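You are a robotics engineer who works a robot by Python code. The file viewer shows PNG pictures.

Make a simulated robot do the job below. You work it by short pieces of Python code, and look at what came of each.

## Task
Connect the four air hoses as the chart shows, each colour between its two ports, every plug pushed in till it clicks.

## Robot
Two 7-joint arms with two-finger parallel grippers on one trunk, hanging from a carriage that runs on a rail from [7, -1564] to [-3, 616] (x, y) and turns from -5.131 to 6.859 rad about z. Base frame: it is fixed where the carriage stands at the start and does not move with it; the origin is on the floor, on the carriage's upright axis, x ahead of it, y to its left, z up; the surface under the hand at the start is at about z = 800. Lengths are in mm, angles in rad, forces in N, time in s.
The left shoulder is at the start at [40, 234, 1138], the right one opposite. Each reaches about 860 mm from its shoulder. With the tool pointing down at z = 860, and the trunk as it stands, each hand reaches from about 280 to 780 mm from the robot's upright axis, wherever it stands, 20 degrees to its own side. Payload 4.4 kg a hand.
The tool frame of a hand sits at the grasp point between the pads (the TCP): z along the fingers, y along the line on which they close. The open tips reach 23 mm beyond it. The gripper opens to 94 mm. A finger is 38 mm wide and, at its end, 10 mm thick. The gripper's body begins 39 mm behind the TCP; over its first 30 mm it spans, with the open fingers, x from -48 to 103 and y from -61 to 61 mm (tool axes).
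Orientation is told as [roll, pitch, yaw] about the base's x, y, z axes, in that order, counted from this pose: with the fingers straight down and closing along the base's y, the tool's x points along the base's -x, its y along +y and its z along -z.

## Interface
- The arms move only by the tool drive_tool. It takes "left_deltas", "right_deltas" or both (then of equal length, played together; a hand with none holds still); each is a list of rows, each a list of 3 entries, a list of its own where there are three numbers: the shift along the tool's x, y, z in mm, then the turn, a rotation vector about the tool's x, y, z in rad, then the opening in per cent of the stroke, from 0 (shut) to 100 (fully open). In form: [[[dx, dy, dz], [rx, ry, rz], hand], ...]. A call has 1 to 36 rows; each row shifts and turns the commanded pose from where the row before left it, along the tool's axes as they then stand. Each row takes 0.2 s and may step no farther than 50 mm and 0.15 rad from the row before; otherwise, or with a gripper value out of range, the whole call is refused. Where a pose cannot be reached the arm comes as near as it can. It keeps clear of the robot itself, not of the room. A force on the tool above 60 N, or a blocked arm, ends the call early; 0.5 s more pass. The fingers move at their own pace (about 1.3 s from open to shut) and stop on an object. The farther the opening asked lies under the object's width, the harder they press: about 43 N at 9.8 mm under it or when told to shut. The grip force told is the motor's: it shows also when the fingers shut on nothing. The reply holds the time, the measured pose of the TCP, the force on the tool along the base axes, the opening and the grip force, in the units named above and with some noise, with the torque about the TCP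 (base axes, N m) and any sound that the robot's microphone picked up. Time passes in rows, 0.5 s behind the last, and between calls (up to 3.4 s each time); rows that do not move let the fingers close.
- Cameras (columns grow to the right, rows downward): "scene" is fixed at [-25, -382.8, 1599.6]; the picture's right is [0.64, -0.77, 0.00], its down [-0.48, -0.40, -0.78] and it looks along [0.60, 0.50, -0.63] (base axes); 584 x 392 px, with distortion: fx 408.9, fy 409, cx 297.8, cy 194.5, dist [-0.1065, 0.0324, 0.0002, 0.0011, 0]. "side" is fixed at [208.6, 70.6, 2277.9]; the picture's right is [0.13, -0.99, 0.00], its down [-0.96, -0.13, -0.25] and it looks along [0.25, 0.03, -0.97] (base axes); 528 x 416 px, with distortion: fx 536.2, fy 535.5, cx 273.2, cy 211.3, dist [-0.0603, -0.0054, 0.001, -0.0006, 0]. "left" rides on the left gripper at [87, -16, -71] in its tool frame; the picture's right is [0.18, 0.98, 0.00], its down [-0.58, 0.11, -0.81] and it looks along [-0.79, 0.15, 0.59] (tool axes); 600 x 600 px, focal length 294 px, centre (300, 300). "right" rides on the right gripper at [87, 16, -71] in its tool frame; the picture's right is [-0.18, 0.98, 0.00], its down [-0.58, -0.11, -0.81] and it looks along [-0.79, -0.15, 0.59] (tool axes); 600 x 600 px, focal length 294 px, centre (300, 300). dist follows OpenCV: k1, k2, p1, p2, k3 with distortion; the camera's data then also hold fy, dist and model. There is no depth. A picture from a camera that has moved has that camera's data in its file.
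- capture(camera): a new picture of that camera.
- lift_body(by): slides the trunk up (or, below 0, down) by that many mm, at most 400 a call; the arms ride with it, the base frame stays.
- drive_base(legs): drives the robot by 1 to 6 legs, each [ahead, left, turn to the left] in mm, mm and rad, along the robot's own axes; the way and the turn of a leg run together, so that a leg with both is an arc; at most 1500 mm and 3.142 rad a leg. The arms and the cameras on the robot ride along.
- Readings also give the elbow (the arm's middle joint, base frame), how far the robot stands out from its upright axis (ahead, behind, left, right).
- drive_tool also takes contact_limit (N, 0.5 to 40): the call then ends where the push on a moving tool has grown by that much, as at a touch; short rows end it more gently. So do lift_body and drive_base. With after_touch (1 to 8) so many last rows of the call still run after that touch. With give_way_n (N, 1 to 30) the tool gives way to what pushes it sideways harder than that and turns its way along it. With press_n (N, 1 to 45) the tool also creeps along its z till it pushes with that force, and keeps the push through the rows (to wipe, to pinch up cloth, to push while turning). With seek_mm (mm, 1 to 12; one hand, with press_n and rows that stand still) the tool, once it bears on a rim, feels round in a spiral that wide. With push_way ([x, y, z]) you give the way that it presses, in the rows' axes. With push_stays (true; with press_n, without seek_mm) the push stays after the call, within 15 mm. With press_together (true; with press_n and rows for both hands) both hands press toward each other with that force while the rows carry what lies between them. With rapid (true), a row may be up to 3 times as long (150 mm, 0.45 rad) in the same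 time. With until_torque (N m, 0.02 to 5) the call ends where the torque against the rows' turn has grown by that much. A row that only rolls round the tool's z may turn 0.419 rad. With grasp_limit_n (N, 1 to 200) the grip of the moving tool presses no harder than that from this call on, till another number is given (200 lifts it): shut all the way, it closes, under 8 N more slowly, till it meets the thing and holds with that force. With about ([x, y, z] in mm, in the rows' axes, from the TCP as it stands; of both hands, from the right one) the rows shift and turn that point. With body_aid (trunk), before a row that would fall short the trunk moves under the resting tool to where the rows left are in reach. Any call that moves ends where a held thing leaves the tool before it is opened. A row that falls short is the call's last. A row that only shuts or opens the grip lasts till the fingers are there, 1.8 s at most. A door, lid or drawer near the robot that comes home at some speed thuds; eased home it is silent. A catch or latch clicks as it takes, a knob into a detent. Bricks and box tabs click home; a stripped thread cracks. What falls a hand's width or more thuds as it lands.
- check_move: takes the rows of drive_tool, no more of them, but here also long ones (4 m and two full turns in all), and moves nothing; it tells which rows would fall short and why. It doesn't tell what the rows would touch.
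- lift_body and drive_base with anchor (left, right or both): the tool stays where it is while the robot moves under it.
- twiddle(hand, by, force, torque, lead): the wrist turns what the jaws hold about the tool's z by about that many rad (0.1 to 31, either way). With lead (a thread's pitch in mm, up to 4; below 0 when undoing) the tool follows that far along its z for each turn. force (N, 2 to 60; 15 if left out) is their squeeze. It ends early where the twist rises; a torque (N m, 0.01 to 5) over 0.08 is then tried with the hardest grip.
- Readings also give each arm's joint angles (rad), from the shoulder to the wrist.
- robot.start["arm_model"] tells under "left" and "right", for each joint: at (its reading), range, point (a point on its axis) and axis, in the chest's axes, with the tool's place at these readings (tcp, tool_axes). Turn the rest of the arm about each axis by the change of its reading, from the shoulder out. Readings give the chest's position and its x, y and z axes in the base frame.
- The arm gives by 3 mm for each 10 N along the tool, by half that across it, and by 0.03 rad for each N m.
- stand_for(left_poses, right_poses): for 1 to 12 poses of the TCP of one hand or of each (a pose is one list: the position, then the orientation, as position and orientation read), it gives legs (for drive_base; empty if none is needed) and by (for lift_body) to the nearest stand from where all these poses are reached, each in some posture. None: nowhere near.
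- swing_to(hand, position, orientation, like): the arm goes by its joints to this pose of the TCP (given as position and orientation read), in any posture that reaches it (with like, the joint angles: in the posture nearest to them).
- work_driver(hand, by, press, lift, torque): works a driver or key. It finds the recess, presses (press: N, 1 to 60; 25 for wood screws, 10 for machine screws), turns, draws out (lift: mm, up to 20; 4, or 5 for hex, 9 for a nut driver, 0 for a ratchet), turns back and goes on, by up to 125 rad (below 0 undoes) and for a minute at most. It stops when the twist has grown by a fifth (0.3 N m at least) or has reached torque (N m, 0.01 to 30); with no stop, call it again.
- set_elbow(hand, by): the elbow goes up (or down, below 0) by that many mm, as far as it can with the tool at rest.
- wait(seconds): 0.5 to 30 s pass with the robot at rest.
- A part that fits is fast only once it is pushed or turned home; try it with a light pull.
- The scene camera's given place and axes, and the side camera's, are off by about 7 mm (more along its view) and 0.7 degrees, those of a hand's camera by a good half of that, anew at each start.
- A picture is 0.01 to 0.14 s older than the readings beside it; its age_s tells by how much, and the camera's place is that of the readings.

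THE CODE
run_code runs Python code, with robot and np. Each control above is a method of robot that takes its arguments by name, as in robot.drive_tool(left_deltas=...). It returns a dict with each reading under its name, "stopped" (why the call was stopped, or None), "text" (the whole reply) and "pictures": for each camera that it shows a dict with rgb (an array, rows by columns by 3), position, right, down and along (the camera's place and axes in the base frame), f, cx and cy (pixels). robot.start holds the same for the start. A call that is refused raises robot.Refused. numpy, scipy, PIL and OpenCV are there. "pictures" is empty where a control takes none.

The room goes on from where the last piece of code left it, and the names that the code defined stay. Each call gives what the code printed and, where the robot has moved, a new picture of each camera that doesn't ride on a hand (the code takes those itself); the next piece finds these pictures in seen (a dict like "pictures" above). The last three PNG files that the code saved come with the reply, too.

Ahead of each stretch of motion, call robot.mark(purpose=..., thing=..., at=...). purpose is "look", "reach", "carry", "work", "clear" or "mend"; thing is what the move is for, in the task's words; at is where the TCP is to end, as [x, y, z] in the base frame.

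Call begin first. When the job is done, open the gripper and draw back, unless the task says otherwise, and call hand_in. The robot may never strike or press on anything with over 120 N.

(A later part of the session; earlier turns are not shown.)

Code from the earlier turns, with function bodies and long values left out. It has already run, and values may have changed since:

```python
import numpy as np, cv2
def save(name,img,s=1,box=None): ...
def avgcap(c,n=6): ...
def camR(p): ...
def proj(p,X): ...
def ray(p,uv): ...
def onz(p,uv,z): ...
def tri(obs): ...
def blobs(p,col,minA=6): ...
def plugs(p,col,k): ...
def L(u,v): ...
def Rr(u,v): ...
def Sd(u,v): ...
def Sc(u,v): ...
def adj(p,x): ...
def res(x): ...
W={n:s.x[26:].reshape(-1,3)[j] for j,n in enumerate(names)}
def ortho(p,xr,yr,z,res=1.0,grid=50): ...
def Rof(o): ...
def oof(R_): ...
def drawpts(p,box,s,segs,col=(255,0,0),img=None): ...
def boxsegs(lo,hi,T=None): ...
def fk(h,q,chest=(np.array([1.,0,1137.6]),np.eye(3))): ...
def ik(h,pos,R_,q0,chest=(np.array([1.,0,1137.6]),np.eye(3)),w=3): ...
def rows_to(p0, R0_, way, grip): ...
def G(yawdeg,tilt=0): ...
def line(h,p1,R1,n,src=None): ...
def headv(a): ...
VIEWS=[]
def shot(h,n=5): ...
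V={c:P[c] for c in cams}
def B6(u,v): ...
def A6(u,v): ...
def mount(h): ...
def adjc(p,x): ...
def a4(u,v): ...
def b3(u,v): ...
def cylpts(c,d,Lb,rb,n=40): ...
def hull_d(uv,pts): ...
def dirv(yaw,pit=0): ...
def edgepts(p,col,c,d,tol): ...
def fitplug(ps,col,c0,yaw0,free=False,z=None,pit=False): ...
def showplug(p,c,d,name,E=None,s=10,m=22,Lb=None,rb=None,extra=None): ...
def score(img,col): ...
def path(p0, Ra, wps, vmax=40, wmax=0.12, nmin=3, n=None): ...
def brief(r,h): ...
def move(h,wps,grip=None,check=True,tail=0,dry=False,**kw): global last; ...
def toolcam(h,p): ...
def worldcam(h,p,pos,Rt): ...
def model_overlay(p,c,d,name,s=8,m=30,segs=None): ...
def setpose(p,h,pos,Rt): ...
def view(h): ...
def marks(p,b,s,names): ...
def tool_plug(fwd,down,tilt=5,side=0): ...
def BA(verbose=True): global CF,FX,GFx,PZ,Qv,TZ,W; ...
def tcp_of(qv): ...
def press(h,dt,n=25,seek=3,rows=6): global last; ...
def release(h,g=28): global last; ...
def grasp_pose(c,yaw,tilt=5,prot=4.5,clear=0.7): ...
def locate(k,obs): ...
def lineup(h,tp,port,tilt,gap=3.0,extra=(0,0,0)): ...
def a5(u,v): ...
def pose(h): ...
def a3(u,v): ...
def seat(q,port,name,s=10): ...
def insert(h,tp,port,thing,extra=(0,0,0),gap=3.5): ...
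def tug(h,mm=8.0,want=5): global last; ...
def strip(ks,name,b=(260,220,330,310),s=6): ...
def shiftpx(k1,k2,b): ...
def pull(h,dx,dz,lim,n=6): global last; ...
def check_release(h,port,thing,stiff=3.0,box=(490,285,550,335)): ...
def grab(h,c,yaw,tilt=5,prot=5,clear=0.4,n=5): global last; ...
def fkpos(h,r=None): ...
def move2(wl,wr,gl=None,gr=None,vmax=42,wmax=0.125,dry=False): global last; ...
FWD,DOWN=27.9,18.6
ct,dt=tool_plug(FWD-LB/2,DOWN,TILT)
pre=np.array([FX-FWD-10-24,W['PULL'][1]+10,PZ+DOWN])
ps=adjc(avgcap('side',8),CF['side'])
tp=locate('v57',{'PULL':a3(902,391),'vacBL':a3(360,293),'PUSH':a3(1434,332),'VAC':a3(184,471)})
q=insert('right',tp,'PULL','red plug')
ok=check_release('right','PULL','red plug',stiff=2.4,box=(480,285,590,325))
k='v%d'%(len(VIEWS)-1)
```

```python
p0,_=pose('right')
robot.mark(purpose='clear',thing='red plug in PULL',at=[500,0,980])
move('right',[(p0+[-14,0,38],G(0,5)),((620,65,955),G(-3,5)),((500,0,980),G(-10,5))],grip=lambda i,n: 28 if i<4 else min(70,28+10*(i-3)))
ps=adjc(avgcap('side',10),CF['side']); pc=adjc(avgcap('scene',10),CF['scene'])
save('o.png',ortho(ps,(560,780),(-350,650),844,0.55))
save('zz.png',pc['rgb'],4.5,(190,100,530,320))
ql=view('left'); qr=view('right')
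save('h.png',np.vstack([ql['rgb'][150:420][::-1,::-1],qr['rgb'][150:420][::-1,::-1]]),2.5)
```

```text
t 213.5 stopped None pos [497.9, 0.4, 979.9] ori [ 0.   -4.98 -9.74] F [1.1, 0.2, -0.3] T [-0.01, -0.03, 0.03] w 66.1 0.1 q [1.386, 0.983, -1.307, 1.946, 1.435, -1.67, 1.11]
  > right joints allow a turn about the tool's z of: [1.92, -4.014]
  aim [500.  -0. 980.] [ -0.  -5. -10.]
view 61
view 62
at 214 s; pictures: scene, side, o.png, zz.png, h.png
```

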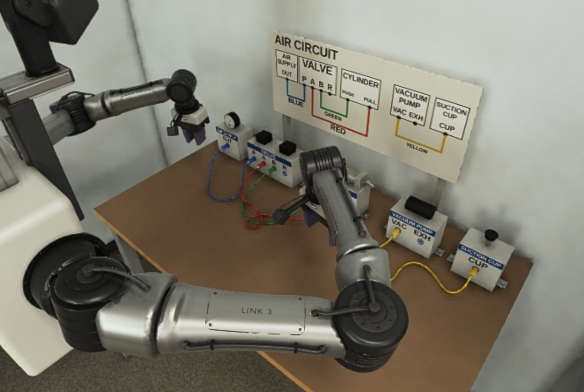

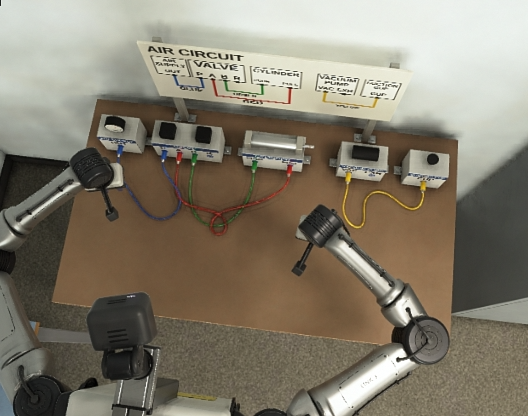

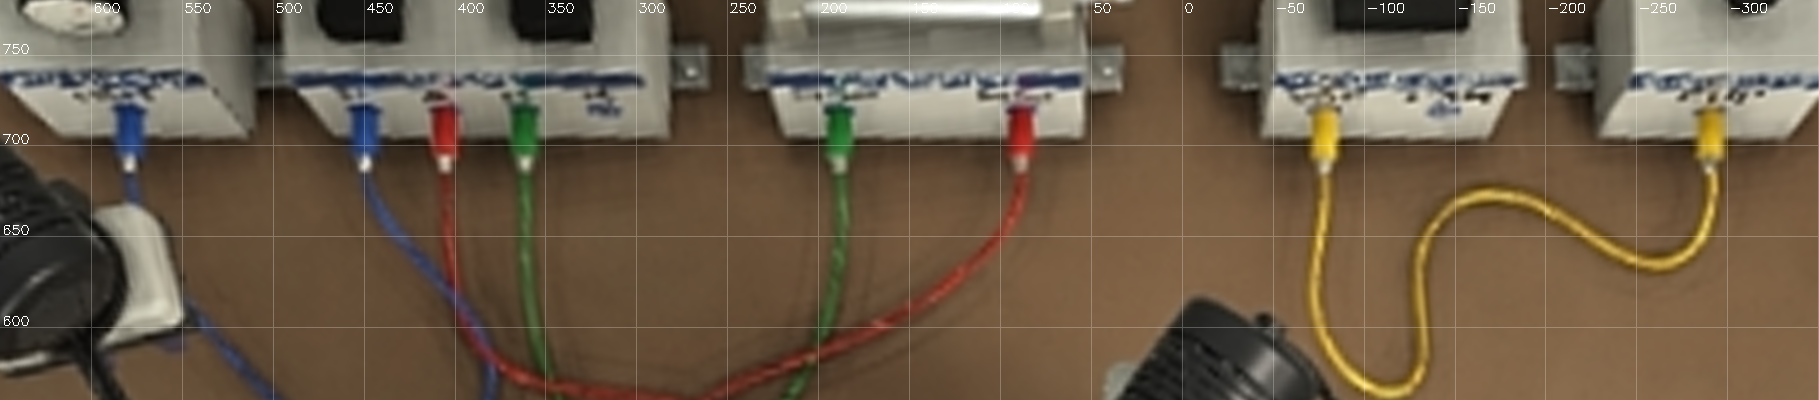

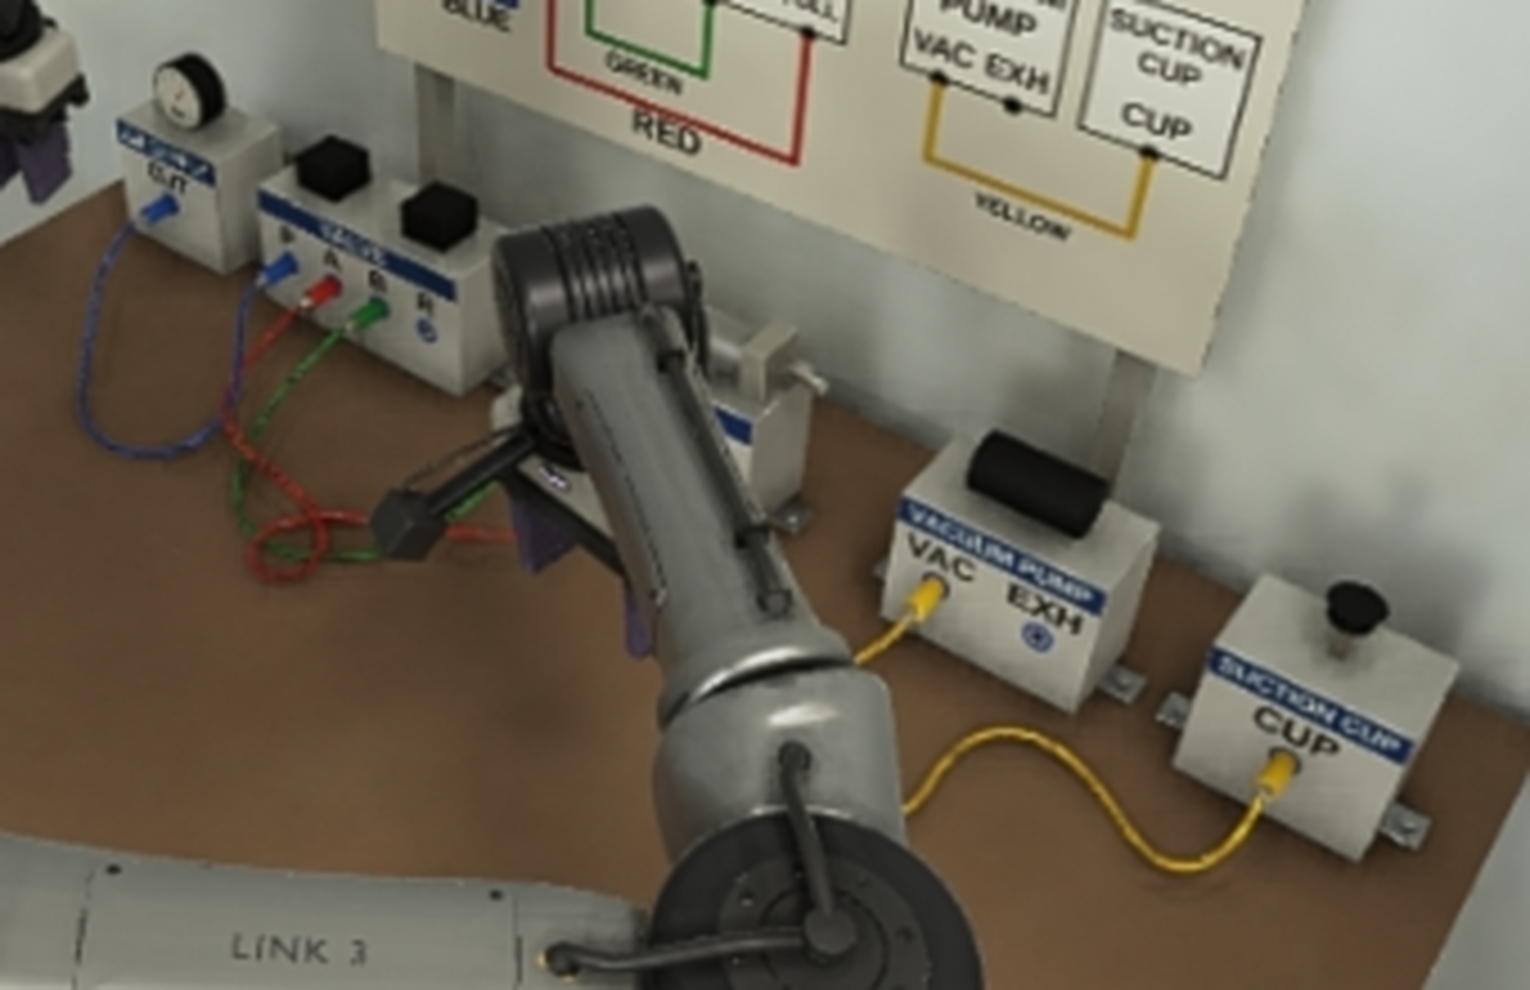

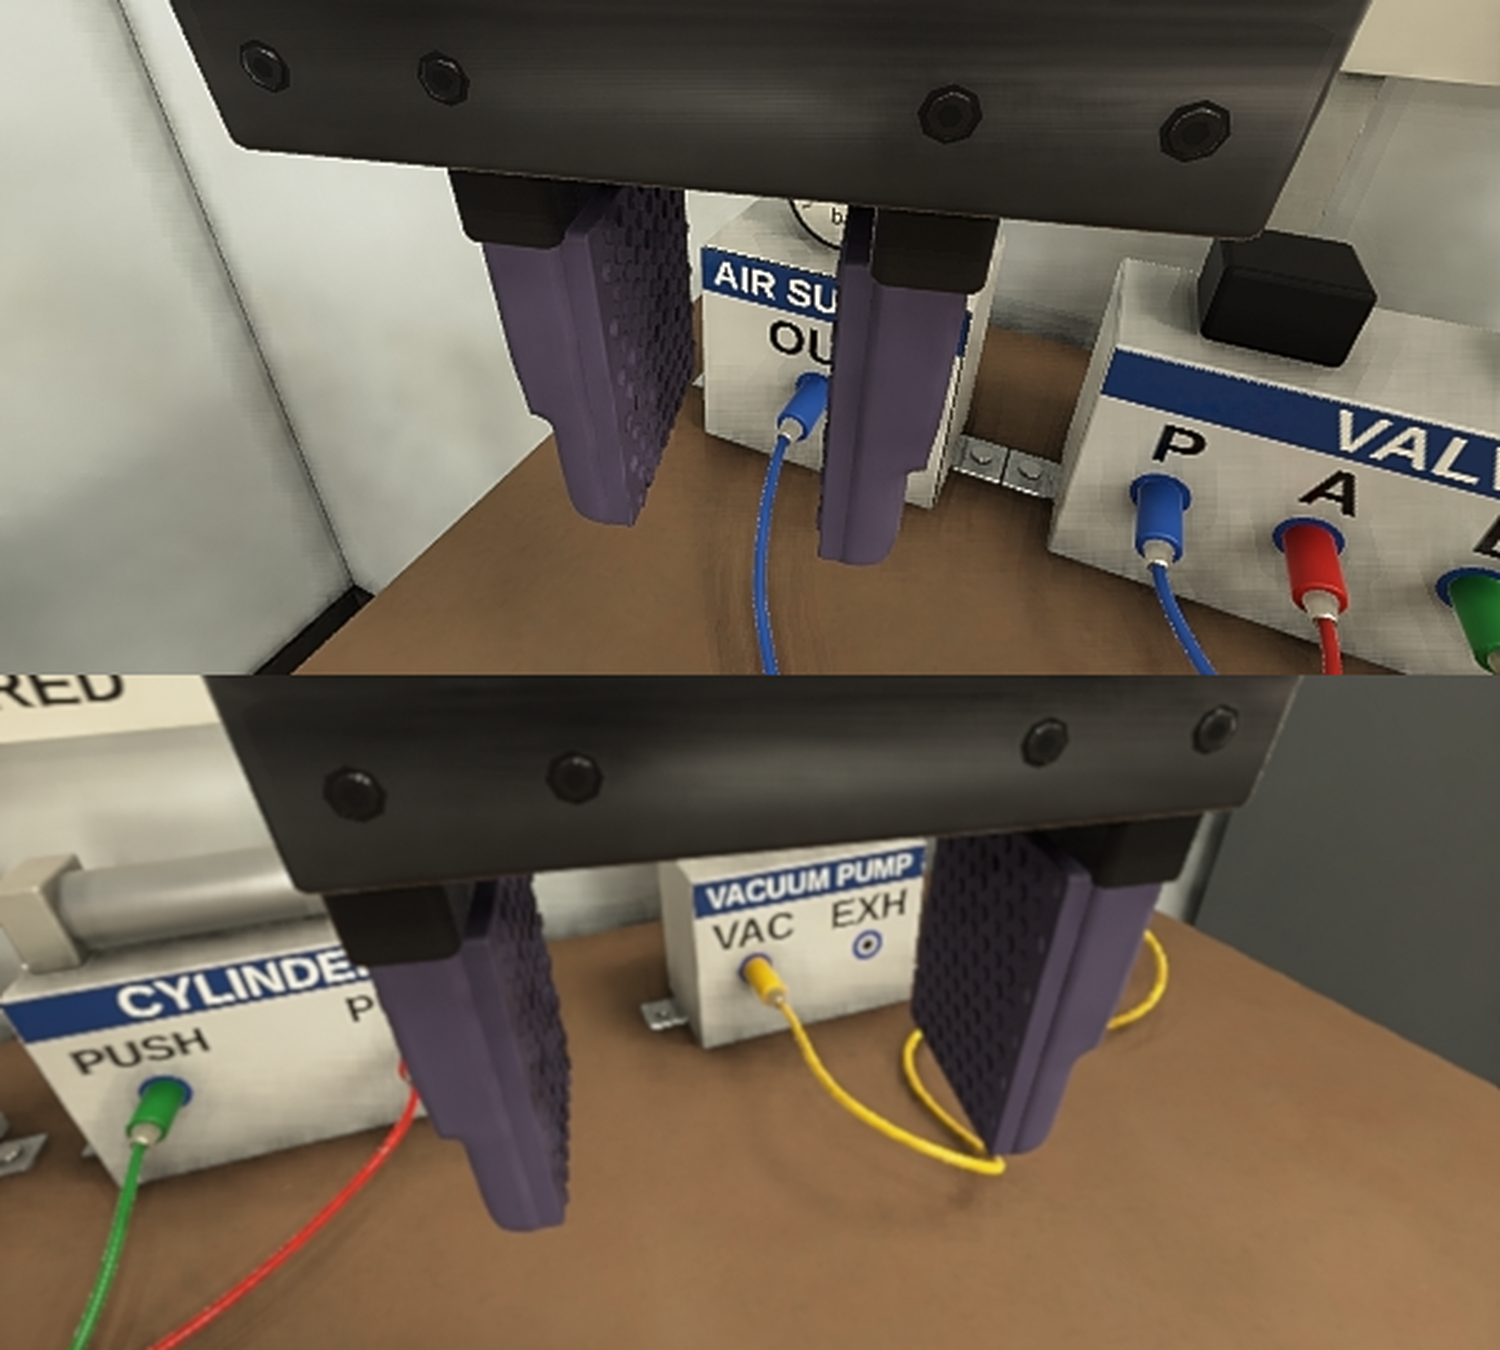

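Request:
hand_in()

```text
Handed in.
```

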